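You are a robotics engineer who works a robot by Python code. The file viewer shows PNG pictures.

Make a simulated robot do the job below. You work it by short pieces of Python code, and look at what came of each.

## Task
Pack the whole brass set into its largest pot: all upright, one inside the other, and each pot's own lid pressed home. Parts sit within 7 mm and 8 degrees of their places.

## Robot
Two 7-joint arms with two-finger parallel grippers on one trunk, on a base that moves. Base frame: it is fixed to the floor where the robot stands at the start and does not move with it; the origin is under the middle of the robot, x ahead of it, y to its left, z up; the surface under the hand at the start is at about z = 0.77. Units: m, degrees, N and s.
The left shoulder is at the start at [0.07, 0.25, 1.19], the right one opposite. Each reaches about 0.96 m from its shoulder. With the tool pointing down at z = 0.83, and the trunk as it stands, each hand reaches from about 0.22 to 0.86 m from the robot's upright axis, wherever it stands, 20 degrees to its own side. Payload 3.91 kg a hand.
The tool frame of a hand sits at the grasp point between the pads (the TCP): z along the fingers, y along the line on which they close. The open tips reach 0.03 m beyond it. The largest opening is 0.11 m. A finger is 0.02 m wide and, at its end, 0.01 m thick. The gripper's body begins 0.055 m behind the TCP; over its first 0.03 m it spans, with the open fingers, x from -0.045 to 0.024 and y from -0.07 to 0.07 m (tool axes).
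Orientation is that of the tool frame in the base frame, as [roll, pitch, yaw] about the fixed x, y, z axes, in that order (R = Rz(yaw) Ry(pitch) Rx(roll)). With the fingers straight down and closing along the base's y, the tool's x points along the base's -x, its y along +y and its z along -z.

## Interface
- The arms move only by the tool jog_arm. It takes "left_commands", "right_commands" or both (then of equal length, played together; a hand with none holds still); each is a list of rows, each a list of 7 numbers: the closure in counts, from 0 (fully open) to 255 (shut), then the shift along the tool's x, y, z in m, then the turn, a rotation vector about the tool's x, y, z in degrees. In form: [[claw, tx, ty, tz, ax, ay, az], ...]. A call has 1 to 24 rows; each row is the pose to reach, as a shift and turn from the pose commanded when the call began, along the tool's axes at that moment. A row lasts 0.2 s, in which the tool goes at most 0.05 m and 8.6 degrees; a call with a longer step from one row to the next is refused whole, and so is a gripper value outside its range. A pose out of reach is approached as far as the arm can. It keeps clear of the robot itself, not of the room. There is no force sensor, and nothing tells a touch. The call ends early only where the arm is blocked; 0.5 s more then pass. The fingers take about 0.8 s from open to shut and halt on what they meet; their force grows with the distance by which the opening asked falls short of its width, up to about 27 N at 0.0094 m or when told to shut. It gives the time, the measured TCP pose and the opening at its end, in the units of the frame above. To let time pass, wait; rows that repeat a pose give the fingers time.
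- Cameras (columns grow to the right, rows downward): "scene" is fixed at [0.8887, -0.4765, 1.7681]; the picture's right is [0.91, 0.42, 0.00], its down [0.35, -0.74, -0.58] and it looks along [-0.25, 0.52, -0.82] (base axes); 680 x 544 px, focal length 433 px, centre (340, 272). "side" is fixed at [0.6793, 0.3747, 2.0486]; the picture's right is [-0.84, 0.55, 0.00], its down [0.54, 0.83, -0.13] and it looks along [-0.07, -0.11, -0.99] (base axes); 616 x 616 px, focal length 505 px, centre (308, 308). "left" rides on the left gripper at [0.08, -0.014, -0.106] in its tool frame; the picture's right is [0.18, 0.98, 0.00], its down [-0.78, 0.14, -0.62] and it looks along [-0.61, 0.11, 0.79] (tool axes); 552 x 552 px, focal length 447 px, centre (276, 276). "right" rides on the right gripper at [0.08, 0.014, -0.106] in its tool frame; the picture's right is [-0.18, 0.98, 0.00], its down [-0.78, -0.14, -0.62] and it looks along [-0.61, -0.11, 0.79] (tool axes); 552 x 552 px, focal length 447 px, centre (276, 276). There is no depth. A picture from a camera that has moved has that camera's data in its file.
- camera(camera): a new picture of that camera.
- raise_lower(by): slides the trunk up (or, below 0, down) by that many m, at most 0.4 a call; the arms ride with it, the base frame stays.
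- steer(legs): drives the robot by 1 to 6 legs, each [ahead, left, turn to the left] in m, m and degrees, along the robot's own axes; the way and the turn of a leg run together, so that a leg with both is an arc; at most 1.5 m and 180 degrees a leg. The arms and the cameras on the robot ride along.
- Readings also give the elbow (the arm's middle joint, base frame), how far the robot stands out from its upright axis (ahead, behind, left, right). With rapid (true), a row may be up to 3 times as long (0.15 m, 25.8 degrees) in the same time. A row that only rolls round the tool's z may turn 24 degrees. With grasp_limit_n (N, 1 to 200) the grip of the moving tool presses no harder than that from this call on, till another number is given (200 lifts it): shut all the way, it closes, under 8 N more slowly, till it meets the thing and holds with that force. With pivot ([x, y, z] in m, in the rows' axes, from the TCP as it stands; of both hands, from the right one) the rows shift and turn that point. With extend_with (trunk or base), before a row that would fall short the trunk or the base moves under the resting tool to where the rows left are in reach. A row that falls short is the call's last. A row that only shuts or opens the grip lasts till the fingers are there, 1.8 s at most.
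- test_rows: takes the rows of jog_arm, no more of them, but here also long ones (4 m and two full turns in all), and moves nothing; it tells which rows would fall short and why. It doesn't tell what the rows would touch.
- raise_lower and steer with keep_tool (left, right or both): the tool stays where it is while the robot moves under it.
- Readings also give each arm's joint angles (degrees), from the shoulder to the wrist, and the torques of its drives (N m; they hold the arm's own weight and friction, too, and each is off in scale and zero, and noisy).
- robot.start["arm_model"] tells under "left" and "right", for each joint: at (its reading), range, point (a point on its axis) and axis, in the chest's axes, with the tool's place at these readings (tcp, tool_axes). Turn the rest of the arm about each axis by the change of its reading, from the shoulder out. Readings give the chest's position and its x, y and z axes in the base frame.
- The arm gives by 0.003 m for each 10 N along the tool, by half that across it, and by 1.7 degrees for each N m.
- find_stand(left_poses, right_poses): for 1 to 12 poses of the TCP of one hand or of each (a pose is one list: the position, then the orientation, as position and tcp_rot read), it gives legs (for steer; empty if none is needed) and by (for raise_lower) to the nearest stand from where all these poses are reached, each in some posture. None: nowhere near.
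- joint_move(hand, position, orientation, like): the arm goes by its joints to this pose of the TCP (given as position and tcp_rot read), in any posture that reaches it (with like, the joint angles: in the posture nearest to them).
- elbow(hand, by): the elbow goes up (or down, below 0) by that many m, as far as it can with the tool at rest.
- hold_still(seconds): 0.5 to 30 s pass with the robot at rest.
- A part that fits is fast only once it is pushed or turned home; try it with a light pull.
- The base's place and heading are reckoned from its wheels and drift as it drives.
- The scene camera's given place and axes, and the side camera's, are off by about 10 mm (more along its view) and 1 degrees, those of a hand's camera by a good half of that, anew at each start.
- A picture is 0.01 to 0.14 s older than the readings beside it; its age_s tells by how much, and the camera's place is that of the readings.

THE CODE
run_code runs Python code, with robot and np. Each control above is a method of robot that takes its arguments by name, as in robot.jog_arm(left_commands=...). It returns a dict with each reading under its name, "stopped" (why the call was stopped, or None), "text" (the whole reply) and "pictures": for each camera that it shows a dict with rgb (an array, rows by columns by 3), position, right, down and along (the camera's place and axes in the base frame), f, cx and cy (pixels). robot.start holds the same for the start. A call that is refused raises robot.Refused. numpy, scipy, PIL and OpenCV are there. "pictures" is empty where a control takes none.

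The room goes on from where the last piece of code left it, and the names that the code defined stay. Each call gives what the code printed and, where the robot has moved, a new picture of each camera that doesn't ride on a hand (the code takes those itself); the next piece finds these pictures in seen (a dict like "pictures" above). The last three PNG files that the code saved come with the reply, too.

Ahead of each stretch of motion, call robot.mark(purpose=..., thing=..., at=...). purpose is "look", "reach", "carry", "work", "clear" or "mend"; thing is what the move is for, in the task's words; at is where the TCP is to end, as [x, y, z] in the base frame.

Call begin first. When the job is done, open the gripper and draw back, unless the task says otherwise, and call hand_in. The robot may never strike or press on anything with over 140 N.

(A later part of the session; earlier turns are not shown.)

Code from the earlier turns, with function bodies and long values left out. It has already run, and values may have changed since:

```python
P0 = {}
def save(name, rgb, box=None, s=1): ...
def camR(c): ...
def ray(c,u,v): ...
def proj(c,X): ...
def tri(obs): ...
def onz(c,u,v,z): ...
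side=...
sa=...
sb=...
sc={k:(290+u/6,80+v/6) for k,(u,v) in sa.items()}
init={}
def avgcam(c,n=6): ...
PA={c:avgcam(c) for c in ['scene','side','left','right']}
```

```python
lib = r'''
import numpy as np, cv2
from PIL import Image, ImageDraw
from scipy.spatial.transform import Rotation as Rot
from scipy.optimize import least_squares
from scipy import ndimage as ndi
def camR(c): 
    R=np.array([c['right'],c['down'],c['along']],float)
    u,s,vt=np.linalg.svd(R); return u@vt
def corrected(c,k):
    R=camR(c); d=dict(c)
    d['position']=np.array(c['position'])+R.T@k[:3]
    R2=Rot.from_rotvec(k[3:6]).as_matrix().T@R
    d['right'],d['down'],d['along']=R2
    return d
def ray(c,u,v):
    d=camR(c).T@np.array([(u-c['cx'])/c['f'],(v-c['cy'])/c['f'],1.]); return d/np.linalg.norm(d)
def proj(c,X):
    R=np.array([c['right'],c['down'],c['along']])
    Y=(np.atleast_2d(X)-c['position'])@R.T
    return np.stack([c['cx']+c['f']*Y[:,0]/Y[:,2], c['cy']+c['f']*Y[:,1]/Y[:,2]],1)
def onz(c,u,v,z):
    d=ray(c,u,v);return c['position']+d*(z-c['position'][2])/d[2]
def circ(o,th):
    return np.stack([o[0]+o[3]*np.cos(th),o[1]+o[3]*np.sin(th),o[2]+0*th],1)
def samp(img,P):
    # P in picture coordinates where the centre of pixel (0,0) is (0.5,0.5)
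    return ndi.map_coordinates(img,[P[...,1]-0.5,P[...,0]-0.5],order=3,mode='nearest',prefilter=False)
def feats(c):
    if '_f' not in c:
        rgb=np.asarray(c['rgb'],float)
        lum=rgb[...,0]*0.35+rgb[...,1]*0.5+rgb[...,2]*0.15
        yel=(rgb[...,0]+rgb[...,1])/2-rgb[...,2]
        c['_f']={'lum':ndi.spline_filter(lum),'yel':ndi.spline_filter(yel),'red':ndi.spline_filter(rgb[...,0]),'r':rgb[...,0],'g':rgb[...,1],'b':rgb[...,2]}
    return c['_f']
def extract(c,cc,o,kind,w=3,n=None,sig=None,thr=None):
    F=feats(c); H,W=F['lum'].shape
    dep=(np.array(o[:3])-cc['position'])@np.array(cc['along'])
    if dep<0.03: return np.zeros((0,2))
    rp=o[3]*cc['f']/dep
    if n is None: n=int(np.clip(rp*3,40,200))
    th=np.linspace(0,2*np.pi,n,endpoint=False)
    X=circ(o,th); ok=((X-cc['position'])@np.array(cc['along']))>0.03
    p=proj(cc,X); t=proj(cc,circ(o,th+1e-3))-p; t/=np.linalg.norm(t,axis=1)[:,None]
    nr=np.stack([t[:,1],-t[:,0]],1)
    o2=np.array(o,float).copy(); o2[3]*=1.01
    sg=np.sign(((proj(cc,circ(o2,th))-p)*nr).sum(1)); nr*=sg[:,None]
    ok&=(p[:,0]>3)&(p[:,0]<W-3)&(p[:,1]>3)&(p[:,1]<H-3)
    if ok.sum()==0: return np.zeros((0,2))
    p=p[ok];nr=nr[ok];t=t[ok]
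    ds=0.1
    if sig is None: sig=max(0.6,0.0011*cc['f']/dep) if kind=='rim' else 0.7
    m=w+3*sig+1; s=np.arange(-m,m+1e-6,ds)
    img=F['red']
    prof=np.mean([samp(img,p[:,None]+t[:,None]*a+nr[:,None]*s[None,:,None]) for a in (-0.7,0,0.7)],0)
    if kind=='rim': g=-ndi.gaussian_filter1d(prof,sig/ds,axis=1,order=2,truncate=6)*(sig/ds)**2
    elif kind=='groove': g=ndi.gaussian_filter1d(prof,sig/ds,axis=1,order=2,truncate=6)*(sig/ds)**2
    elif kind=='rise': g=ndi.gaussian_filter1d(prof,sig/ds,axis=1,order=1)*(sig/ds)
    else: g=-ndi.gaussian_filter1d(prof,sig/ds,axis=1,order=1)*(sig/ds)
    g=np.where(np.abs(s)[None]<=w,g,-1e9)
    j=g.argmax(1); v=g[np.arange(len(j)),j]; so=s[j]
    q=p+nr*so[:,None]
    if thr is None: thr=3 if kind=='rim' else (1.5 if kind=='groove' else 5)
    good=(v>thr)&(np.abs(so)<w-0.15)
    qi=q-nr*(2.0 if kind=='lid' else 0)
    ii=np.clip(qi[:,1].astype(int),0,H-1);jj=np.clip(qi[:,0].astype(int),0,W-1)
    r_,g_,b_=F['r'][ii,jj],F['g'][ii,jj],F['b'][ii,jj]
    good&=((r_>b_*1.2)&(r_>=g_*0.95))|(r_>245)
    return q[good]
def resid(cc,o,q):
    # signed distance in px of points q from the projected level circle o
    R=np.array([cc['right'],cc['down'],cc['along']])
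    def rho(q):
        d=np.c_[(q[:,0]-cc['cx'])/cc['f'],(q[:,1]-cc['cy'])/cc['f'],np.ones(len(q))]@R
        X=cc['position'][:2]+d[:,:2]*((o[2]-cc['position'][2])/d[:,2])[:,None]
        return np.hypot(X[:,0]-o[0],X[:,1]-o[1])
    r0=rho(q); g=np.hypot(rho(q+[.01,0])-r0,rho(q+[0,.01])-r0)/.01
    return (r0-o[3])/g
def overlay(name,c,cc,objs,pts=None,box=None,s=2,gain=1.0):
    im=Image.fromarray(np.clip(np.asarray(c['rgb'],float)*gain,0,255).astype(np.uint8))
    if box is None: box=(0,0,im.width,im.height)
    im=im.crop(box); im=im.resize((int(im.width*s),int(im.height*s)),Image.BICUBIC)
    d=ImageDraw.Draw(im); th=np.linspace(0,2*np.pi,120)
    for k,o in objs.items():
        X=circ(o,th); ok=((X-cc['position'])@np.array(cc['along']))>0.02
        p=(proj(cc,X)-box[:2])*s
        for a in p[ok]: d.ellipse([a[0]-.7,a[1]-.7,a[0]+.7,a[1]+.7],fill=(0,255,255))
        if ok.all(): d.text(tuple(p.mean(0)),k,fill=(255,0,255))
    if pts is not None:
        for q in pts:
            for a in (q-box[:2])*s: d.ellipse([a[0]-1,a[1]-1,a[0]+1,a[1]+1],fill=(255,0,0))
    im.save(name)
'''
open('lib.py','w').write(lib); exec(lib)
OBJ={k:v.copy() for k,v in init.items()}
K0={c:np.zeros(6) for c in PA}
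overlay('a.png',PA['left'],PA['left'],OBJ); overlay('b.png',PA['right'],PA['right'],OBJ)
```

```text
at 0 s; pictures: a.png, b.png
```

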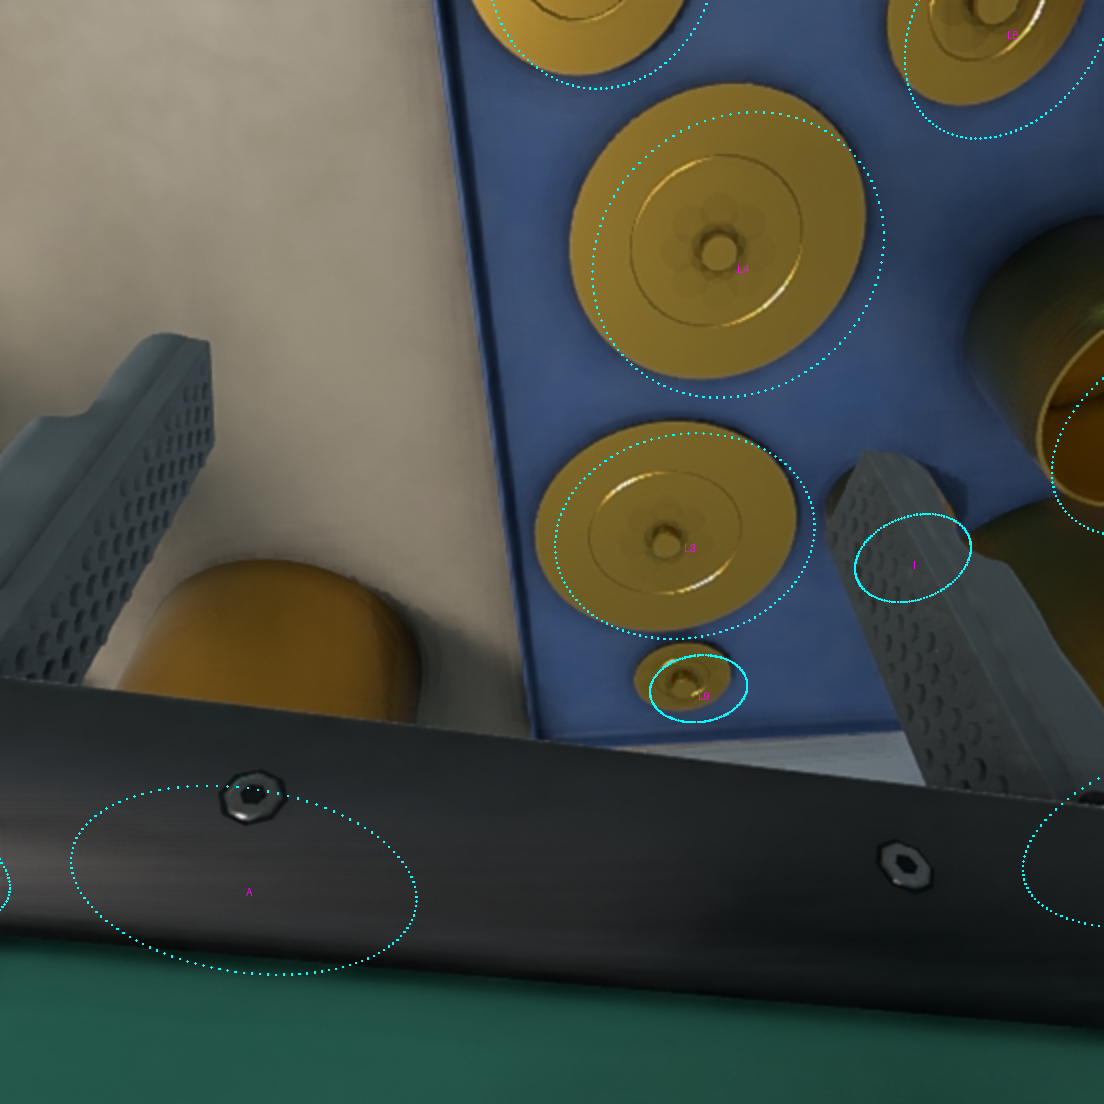

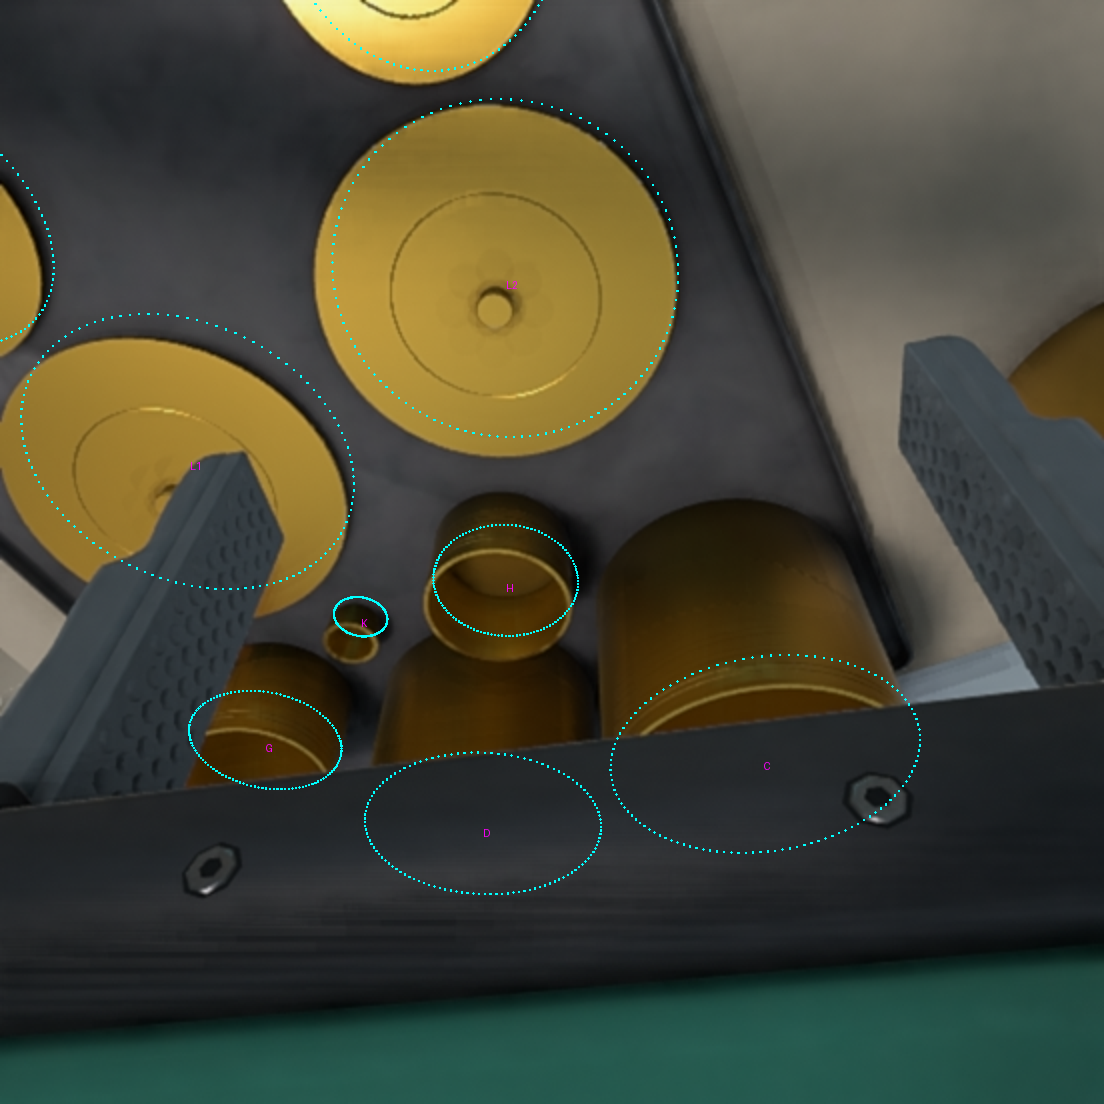

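```python
names=list(OBJ); cams=['scene','side','left','right']
obs=[('side',k,20+u/2.5,60+v/2.5) for k,(u,v,r) in side.items()]+[('scene',k,*sc[k]) for k in sc]
obs+=[('left',k,u/2,v/2) for k,(u,v) in {'L4':(717,243),'L3':(665,535),'L9':(683,677)}.items()]
obs+=[('right',k,u/2,v/2) for k,(u,v) in {'L2':(496,297),'H':(498,606),'K':(351,642),'L1':(175,489)}.items()]
SIG={'scene':np.r_[.007,.007,.012,[np.radians(.7)]*3],'side':np.r_[.007,.007,.012,[np.radians(.7)]*3],'left':np.r_[.004,.004,.006,[np.radians(.45)]*3],'right':np.r_[.004,.004,.006,[np.radians(.45)]*3]}
def unp(x):
    K={c:x[6*i:6*i+6] for i,c in enumerate(cams)}
    O={k:x[25+3*i:28+3*i] for i,k in enumerate(names)}
    return K,O,x[24]
def f(x):
    K,O,zl=unp(x); C={c:corrected(PA[c],K[c]) for c in cams}
    r=[(proj(C[c],O[k])[0]-[u,v])/0.7 for c,k,u,v in obs]+[K[c]/SIG[c] for c in cams]
    r.append([(O[k][2]-zl)/0.0005 for k in names if k[0]=='L'])
    return np.concatenate(r)
x0=np.r_[np.zeros(24),0.78,np.concatenate([OBJ[k][:3] for k in names])]
s=least_squares(f,x0,x_scale=0.01); K,O,zl=unp(s.x); print(s.cost,zl)
for c in cams: print(c,(K[c][:3]*1000).round(1),np.degrees(K[c][3:]).round(2))
order=list('ABCDEFGHIJK')
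for k in names:
    i=order.index(k) if k[0]!='L' else int(k[1])-1
    OBJ[k]=np.r_[O[k],(0.183-0.015*i)/2-(0.00125 if k[0]!='L' else 0)]
KC={c:K[c].copy() for c in cams}
def kind(k): return 'lid' if k[0]=='L' else 'rim'
def unp2(x):
    K={c:x[6*i:6*i+6] for i,c in enumerate(cams)}
    O={k:x[25+4*i:29+4*i] for i,k in enumerate(names)}
    return K,O,x[24]
for it,w in enumerate([4,2.5,1.5]):
    E=[]
    for c in cams:
        cc=corrected(PA[c],KC[c])
        for k in names:
            q=extract(PA[c],cc,OBJ[k],kind(k),w=w)
            if len(q)>12: E.append((c,k,q))
    def f2(x):
        K,O,zl=unp2(x); C={c:corrected(PA[c],K[c]) for c in cams}
        r=[]
        for c,k,q in E:
            e=resid(C[c],O[k],q)/0.3
            r.append(np.sign(e)*np.sqrt(np.log1p(e*e))*0.5)
        r+=[K[c]/SIG[c] for c in cams]
        r.append([(O[k][2]-zl)/0.0003 for k in names if k[0]=='L'])
        return np.concatenate(r)
    x0=np.r_[np.concatenate([KC[c] for c in cams]),zl,np.concatenate([OBJ[k] for k in names])]
    s=least_squares(f2,x0,x_scale=0.01,max_nfev=25); K,O,zl=unp2(s.x)
    KC={c:K[c].copy() for c in cams}; OBJ={k:O[k].copy() for k in names}
    print(it,s.cost,zl)
for c in cams: print(c,(KC[c][:3]*1000).round(1),np.degrees(KC[c][3:]).round(2))
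for k in names:
    print(k,OBJ[k][:3].round(4),'dia',round(2000*OBJ[k][3],1),[(c,len(q),round(float(np.median(np.abs(resid(corrected(PA[c],KC[c]),OBJ[k],q)))),2)) for c,kk,q in E if kk==k])
overlay('a.png',PA['left'],corrected(PA['left'],KC['left']),OBJ,[q for c,k,q in E if c=='left'])
overlay('b.png',PA['right'],corrected(PA['right'],KC['right']),OBJ,[q for c,k,q in E if c=='right'])
overlay('c.png',PA['side'],corrected(PA['side'],KC['side']),OBJ,[q for c,k,q in E if c=='side'],box=(20,60,590,600),s=2.5)
```

```text
8.591567264502144 0.7848260271127218
scene [-1.2 -6.8  9.9] [-0.34 -0.51 -0.22]
side [ -0.9  -3.5 -11.2] [ 0.28 -0.15  0.13]
left [1.7 1.  3.8] [-0.05  0.22 -0.03]
right [-3.  -0.1  2.8] [ 0.06 -0.37 -0.13]
0 118.10142588198731 0.7818040666795015
1 92.16514059895025 0.7818049530524149
2 80.09423545500171 0.7817753706320659
scene [-0.7 -9.2  5.9] [-0.58 -0.53 -0.26]
side [ -3.4  -3.  -11.4] [ 0.25 -0.01  0.09]
left [0.9 0.6 2.9] [ 0.19  0.46 -0.02]
right [-2.3 -1.   3.7] [ 0.5  -0.42  0.09]
A [0.7965 0.2628 0.9514] dia 181.6 [('scene', 90, 0.1), ('side', 124, 0.1)]
B [0.6491 0.7416 0.9364] dia 166.7 [('scene', 31, 0.11), ('side', 117, 0.09)]
C [0.8683 0.0324 0.9199] dia 151.4 [('scene', 101, 0.1), ('side', 99, 0.1), ('right', 51, 0.07)]
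D [ 0.928  -0.1258  0.9016] dia 136.2 [('scene', 101, 0.1), ('side', 86, 0.1)]
E [0.3137 0.6618 0.8826] dia 121.6 [('scene', 27, 0.2), ('side', 75, 0.1)]
F [0.4704 0.6573 0.8659] dia 106.7 [('scene', 44, 0.19), ('side', 67, 0.1), ('left', 59, 0.0)]
G [ 0.8965 -0.2613  0.8479] dia 91.6 [('scene', 69, 0.01), ('side', 52, 0.09), ('right', 34, 0.06)]
H [ 0.8033 -0.0899  0.83  ] dia 76.5 [('scene', 50, 0.09), ('side', 45, 0.1), ('right', 107, 0.08)]
I [0.5946 0.6049 0.8107] dia 61.5 [('scene', 27, 0.11), ('side', 39, 0.1)]
J [0.5059 0.7672 0.8002] dia 45.1 [('scene', 27, 0.14), ('side', 40, 0.08)]
K [ 0.8437 -0.1921  0.7959] dia 30.1 [('scene', 40, 0.05), ('side', 40, 0.1), ('right', 40, 0.07)]
L1 [ 0.7327 -0.2578  0.7817] dia 185.3 [('scene', 125, 0.1), ('side', 105, 0.1), ('right', 146, 0.1)]
L2 [ 0.6562 -0.0603  0.7819] dia 170.6 [('scene', 103, 0.1), ('side', 98, 0.1), ('right', 200, 0.1)]
L3 [0.6375 0.4856 0.7818] dia 155.6 [('scene', 59, 0.1), ('side', 93, 0.1), ('left', 195, 0.1)]
L4 [0.4652 0.4647 0.7818] dia 140.5 [('scene', 65, 0.1), ('side', 83, 0.01), ('left', 200, 0.1)]
L5 [ 0.5784 -0.3239  0.7816] dia 125.6 [('scene', 84, 0.09), ('side', 41, 0.1), ('right', 46, 0.1)]
L6 [ 0.5045 -0.062   0.7818] dia 110.9 [('scene', 64, 0.1), ('side', 43, 0.2), ('right', 67, 0.01)]
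L7 [0.3583 0.3757 0.7817] dia 96.0 [('side', 37, 0.1), ('left', 62, 0.0)]
L8 [0.3467 0.5446 0.7818] dia 80.7 [('scene', 33, 0.19), ('side', 48, 0.1), ('left', 70, 0.09)]
L9 [0.7528 0.5289 0.7818] dia 65.9 [('scene', 27, 0.1), ('side', 40, 0.1), ('left', 72, 0.1)]
at 0 s; pictures: a.png, b.png, c.png
```

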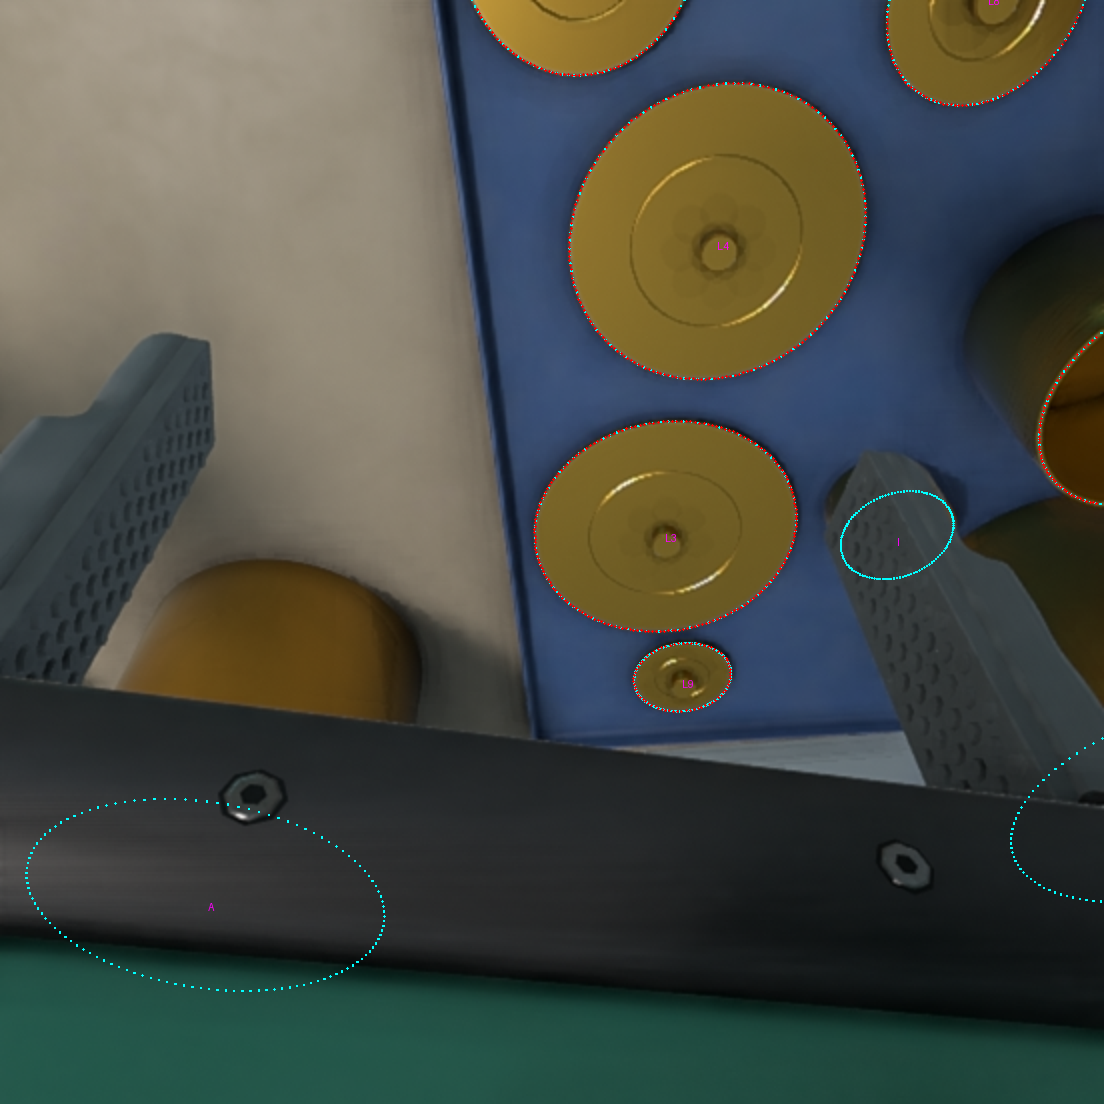

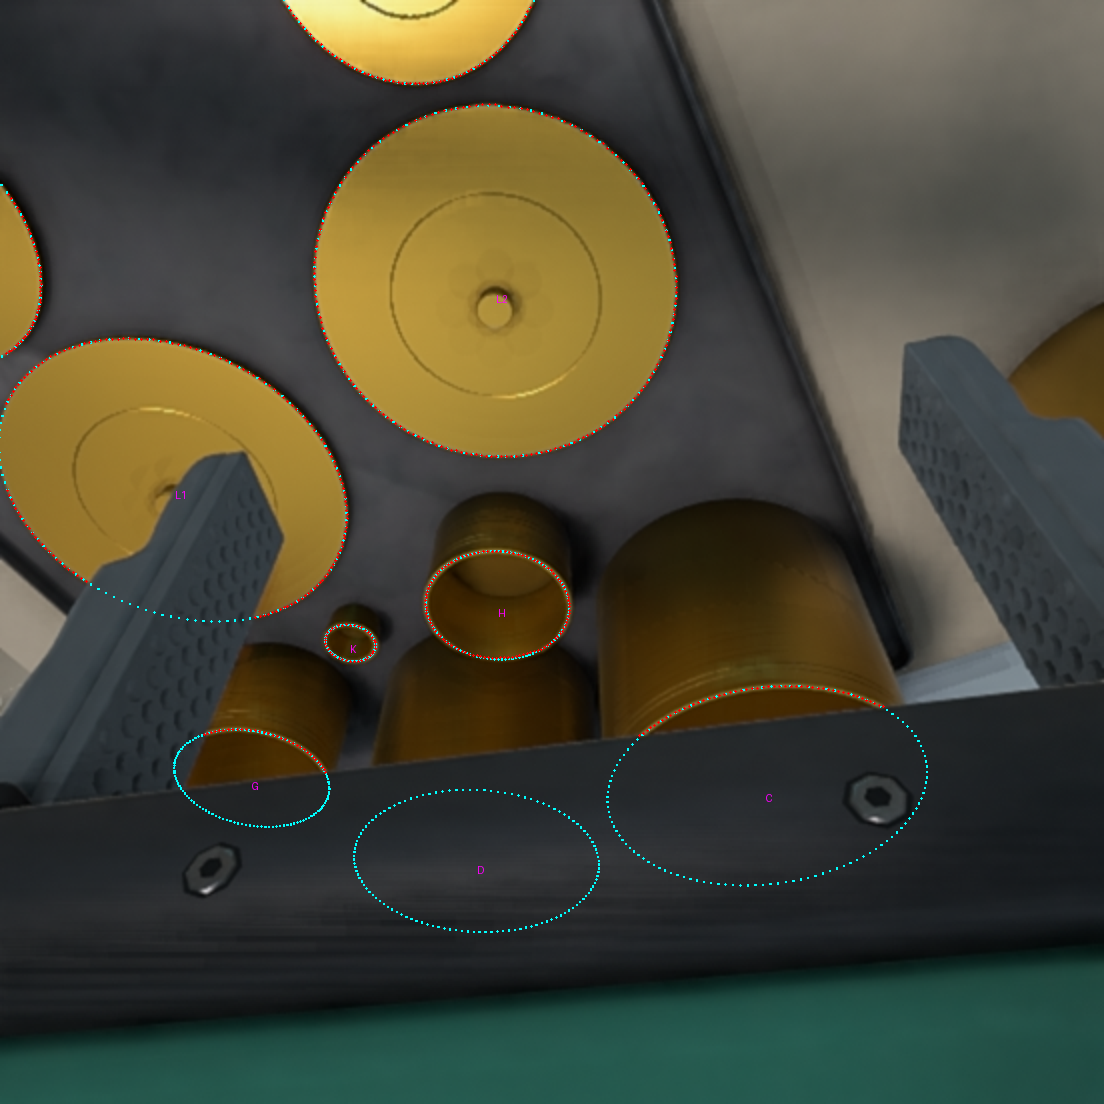

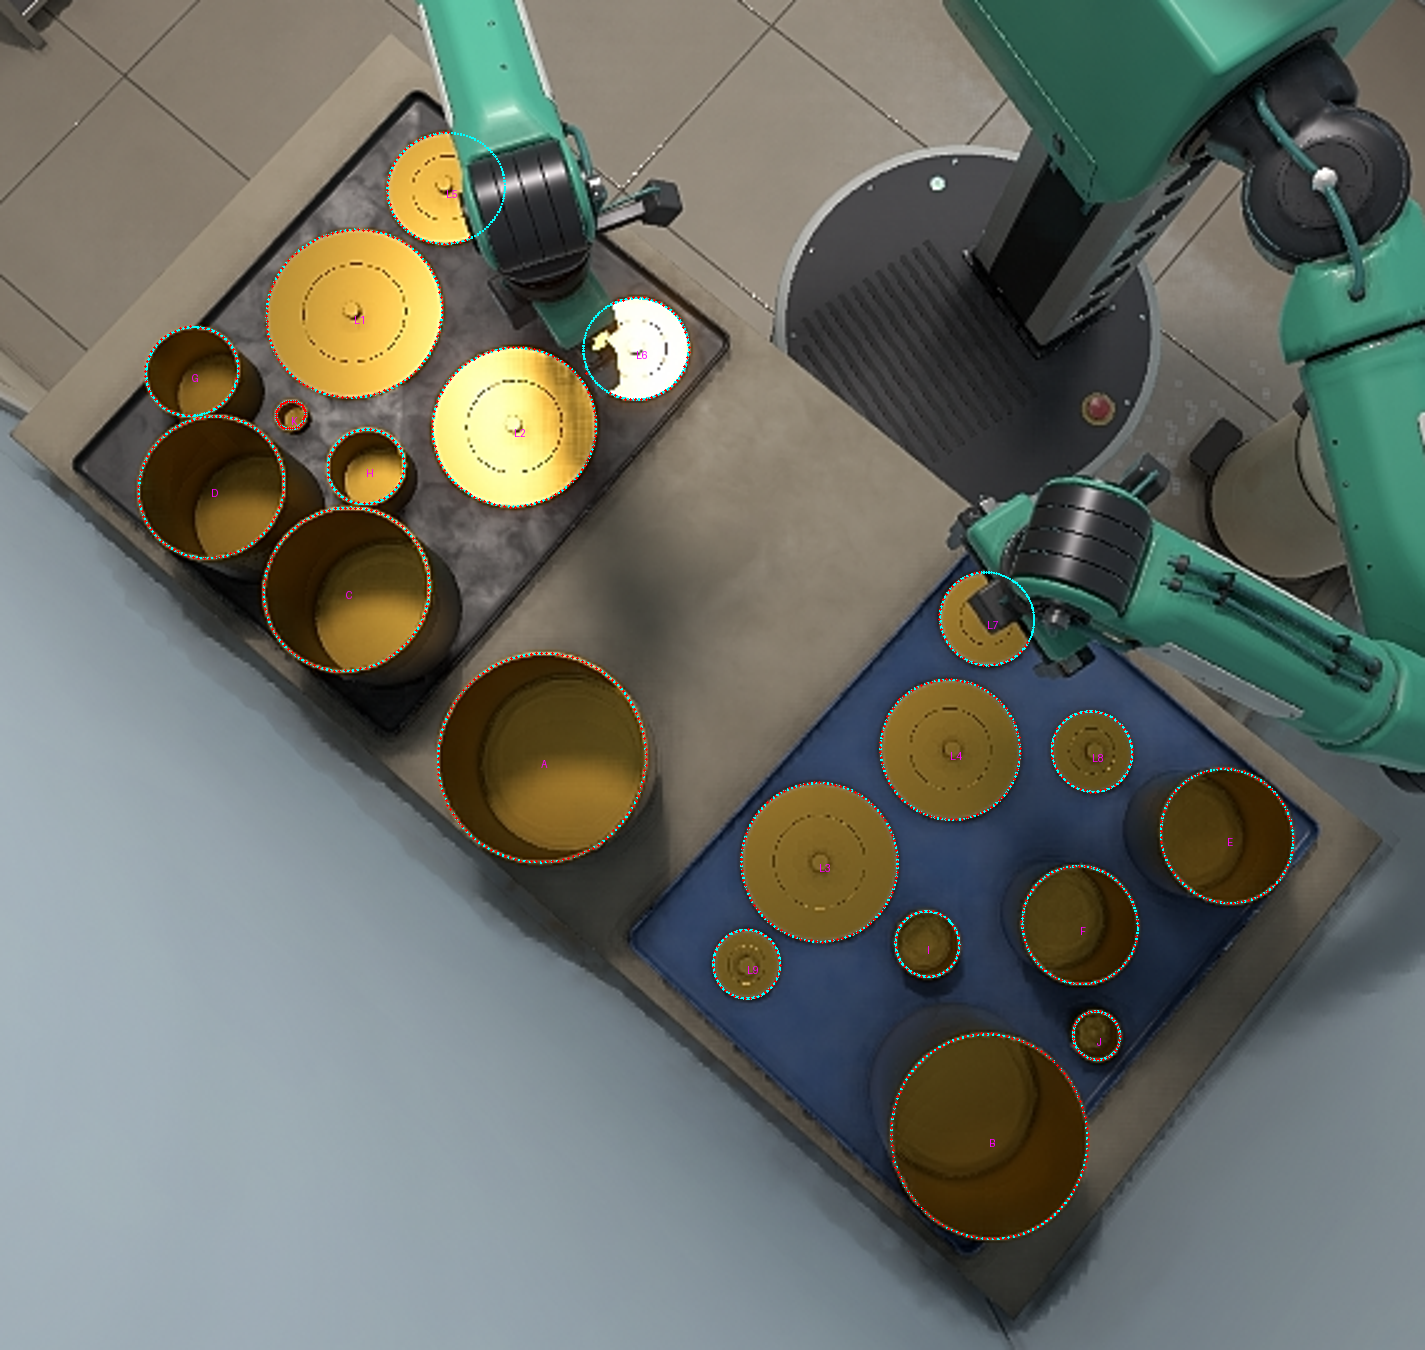

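```python
CS=corrected(PA['scene'],KC['scene']); CD=corrected(PA['side'],KC['side'])
def pose(r,h): return np.array(r[h+'_position']), Rot.from_euler('xyz',r[h+'_tcp_rot'],degrees=True).as_matrix()
def drawbox(d,cc,p,R,lo,hi,box,s,col):
    V=np.array([[x,y,z] for x in (lo[0],hi[0]) for y in (lo[1],hi[1]) for z in (lo[2],hi[2])])
    q=(proj(cc,p+V@R.T)-box[:2])*s
    for i in range(8):
        for b in (1,2,4):
            if not i&b: d.line([tuple(q[i]),tuple(q[i|b])],fill=col)
def gripview(name,c,cc,p,R,box,s,w=0.11,gain=1.5):
    im=Image.fromarray(np.clip(np.asarray(c['rgb'],float)*gain,0,255).astype(np.uint8)).crop(box); im=im.resize((im.width*s,im.height*s),Image.BICUBIC)
    im2=im.copy(); d=ImageDraw.Draw(im2)
    drawbox(d,cc,p,R,(-.045,-.07,-.085),(.024,.07,-.055),box,s,(255,0,0))
    for sg in (-1,1): drawbox(d,cc,p,R,(-.01,sg*w/2,-.055),(.01,sg*(w/2+.01),.03),box,s,(255,255,0))
    drawbox(d,cc,p,R,(.078,-.002-.014,-.108),(.082,.002-.014,-.104),box,s,(255,0,255))
    drawbox(d,cc,p,R,(.078,-.002+.014,-.108),(.082,.002+.014,-.104),box,s,(0,255,255))
    o=Image.new('RGB',(im.width*2,im.height)); o.paste(im,(0,0)); o.paste(im2,(im.width,0)); o.save(name)
gripview('a.png',PA['scene'],CS,*pose(robot.start,'left'),(275,0,355,140),9)
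gripview('b.png',PA['scene'],CS,*pose(robot.start,'right'),(255,140,340,285),9)
gripview('c.png',PA['side'],CD,*pose(robot.start,'right'),(195,100,305,225),7)
```

```text
at 0 s; pictures: a.png, b.png, c.png
```

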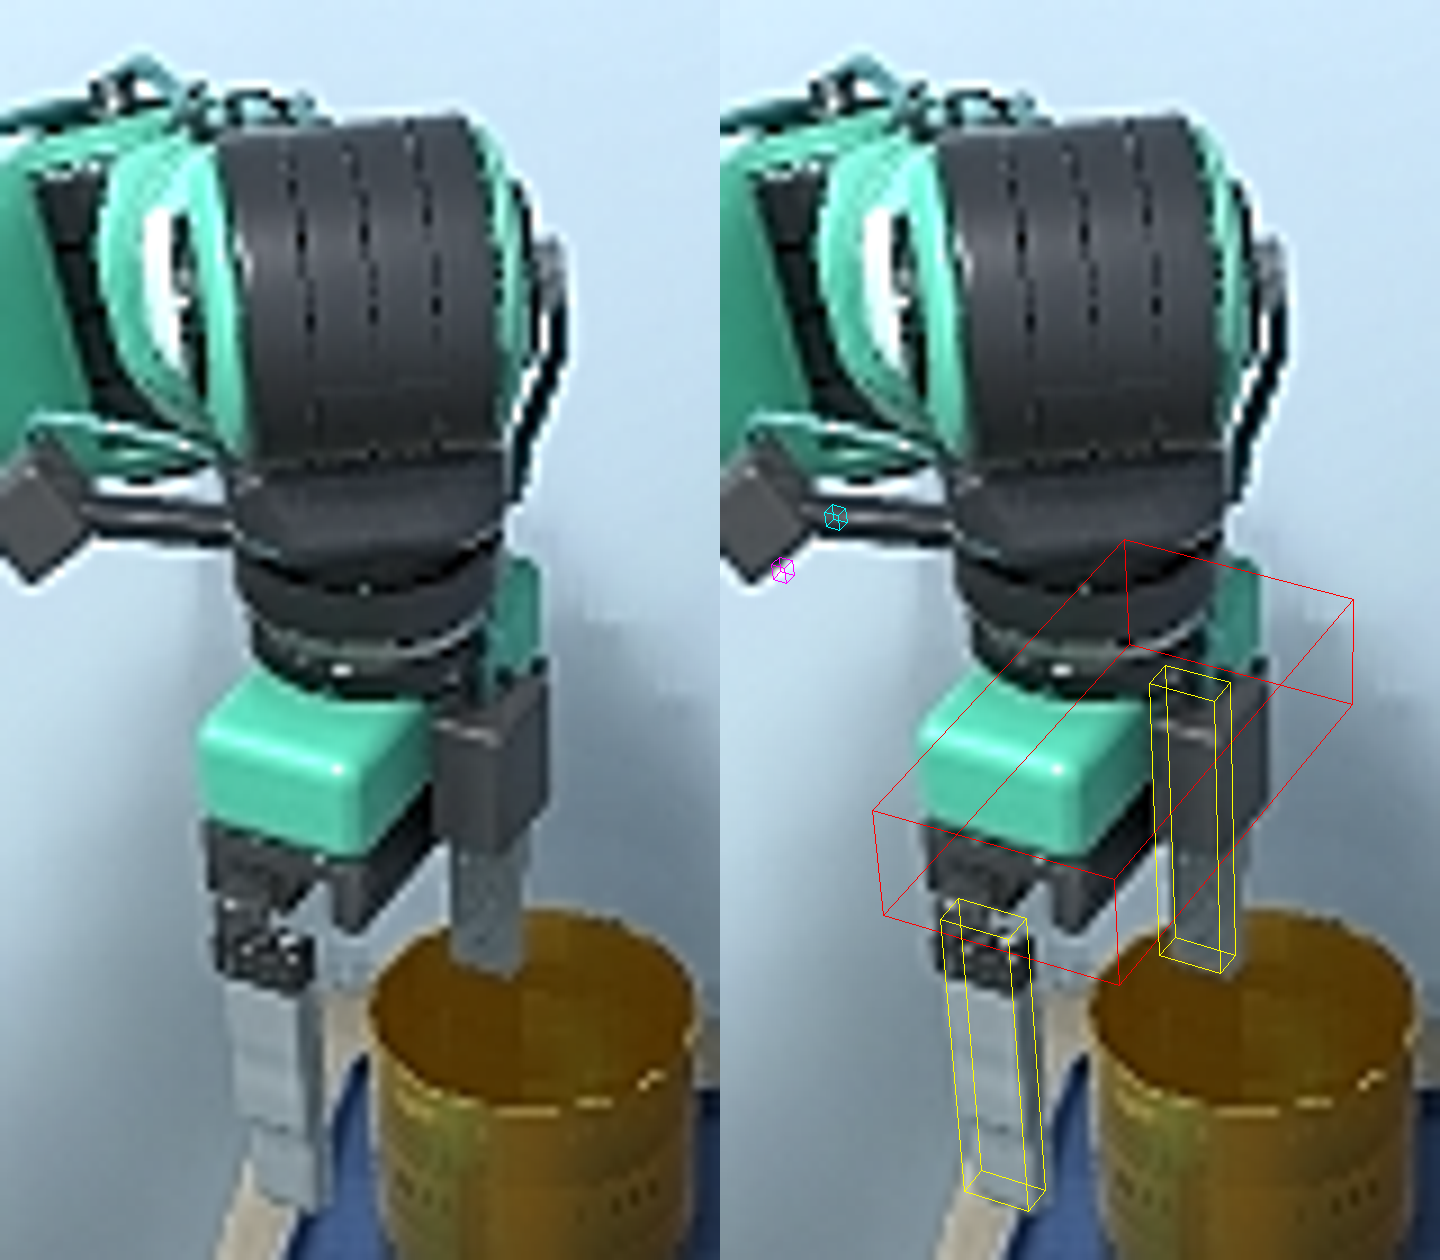

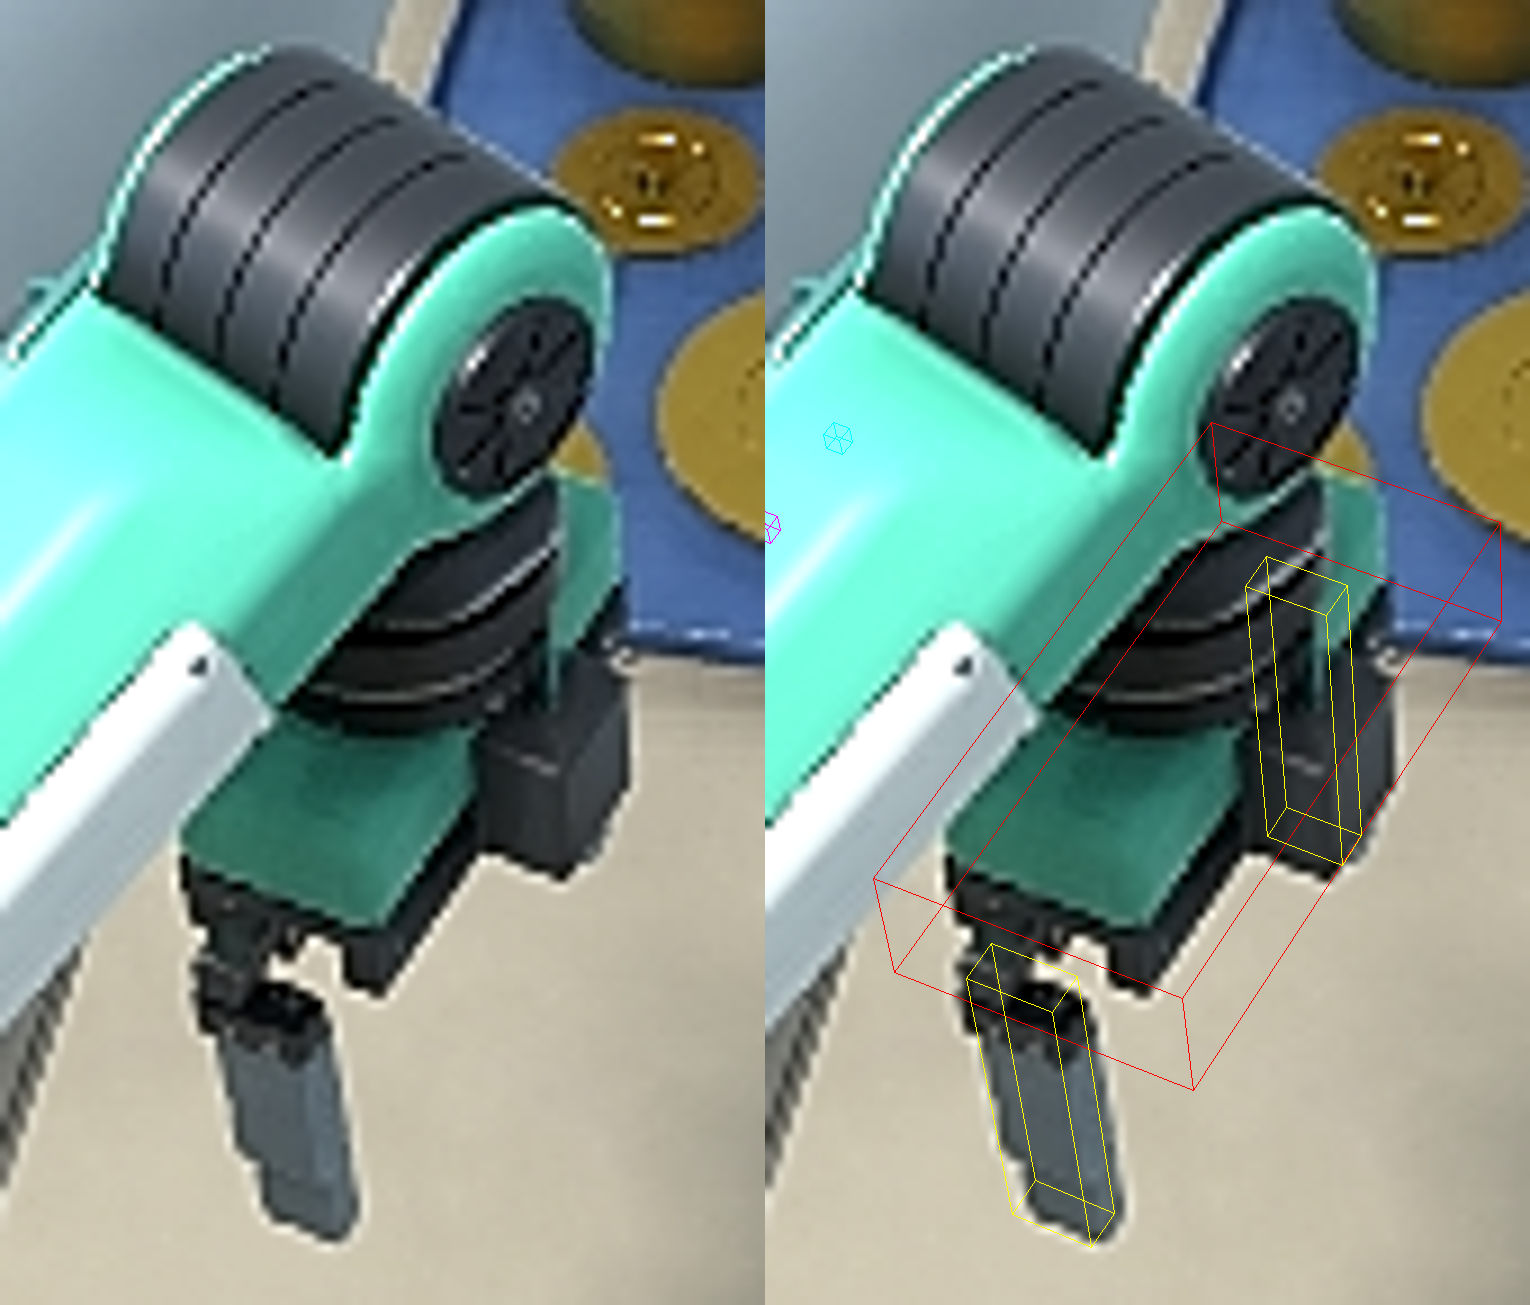

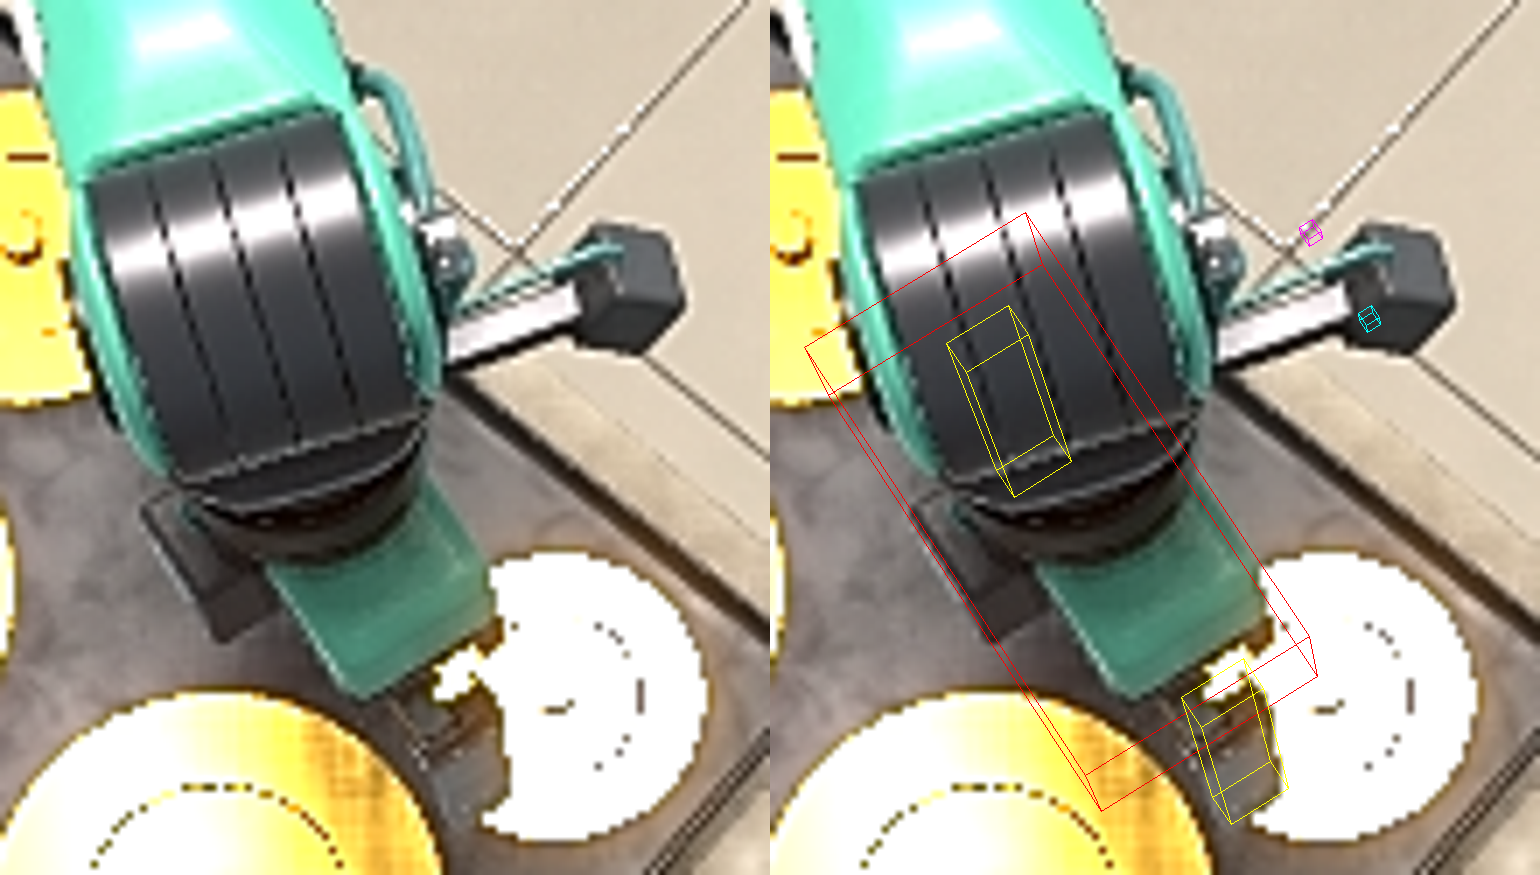

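```python
CL=corrected(PA['left'],KC['left']); CR=corrected(PA['right'],KC['right'])
def ctr(k,z,r): return np.r_[OBJ[k][:2],z,r]
zl=0.7818
overlay('a.png',PA['left'],CL,{'':ctr('L3',zl+.009,.009),' ':ctr('L3',zl,.009)},box=(312,250,352,290),s=24,gain=1.8)
overlay('b.png',PA['right'],CR,{'':ctr('L2',zl+.009,.009),' ':ctr('L2',zl,.009)},box=(227,132,267,172),s=24,gain=1.2)
overlay('c.png',PA['right'],CR,{'':ctr('K',.7738,.0165),' ':ctr('H',.7738,.0395),'  ':ctr('K',.796,.0165),'   ':ctr('H',.830,.0395)},box=(150,235,300,340),s=9,gain=2.0)
```

```text
at 0 s; pictures: a.png, b.png, c.png
```

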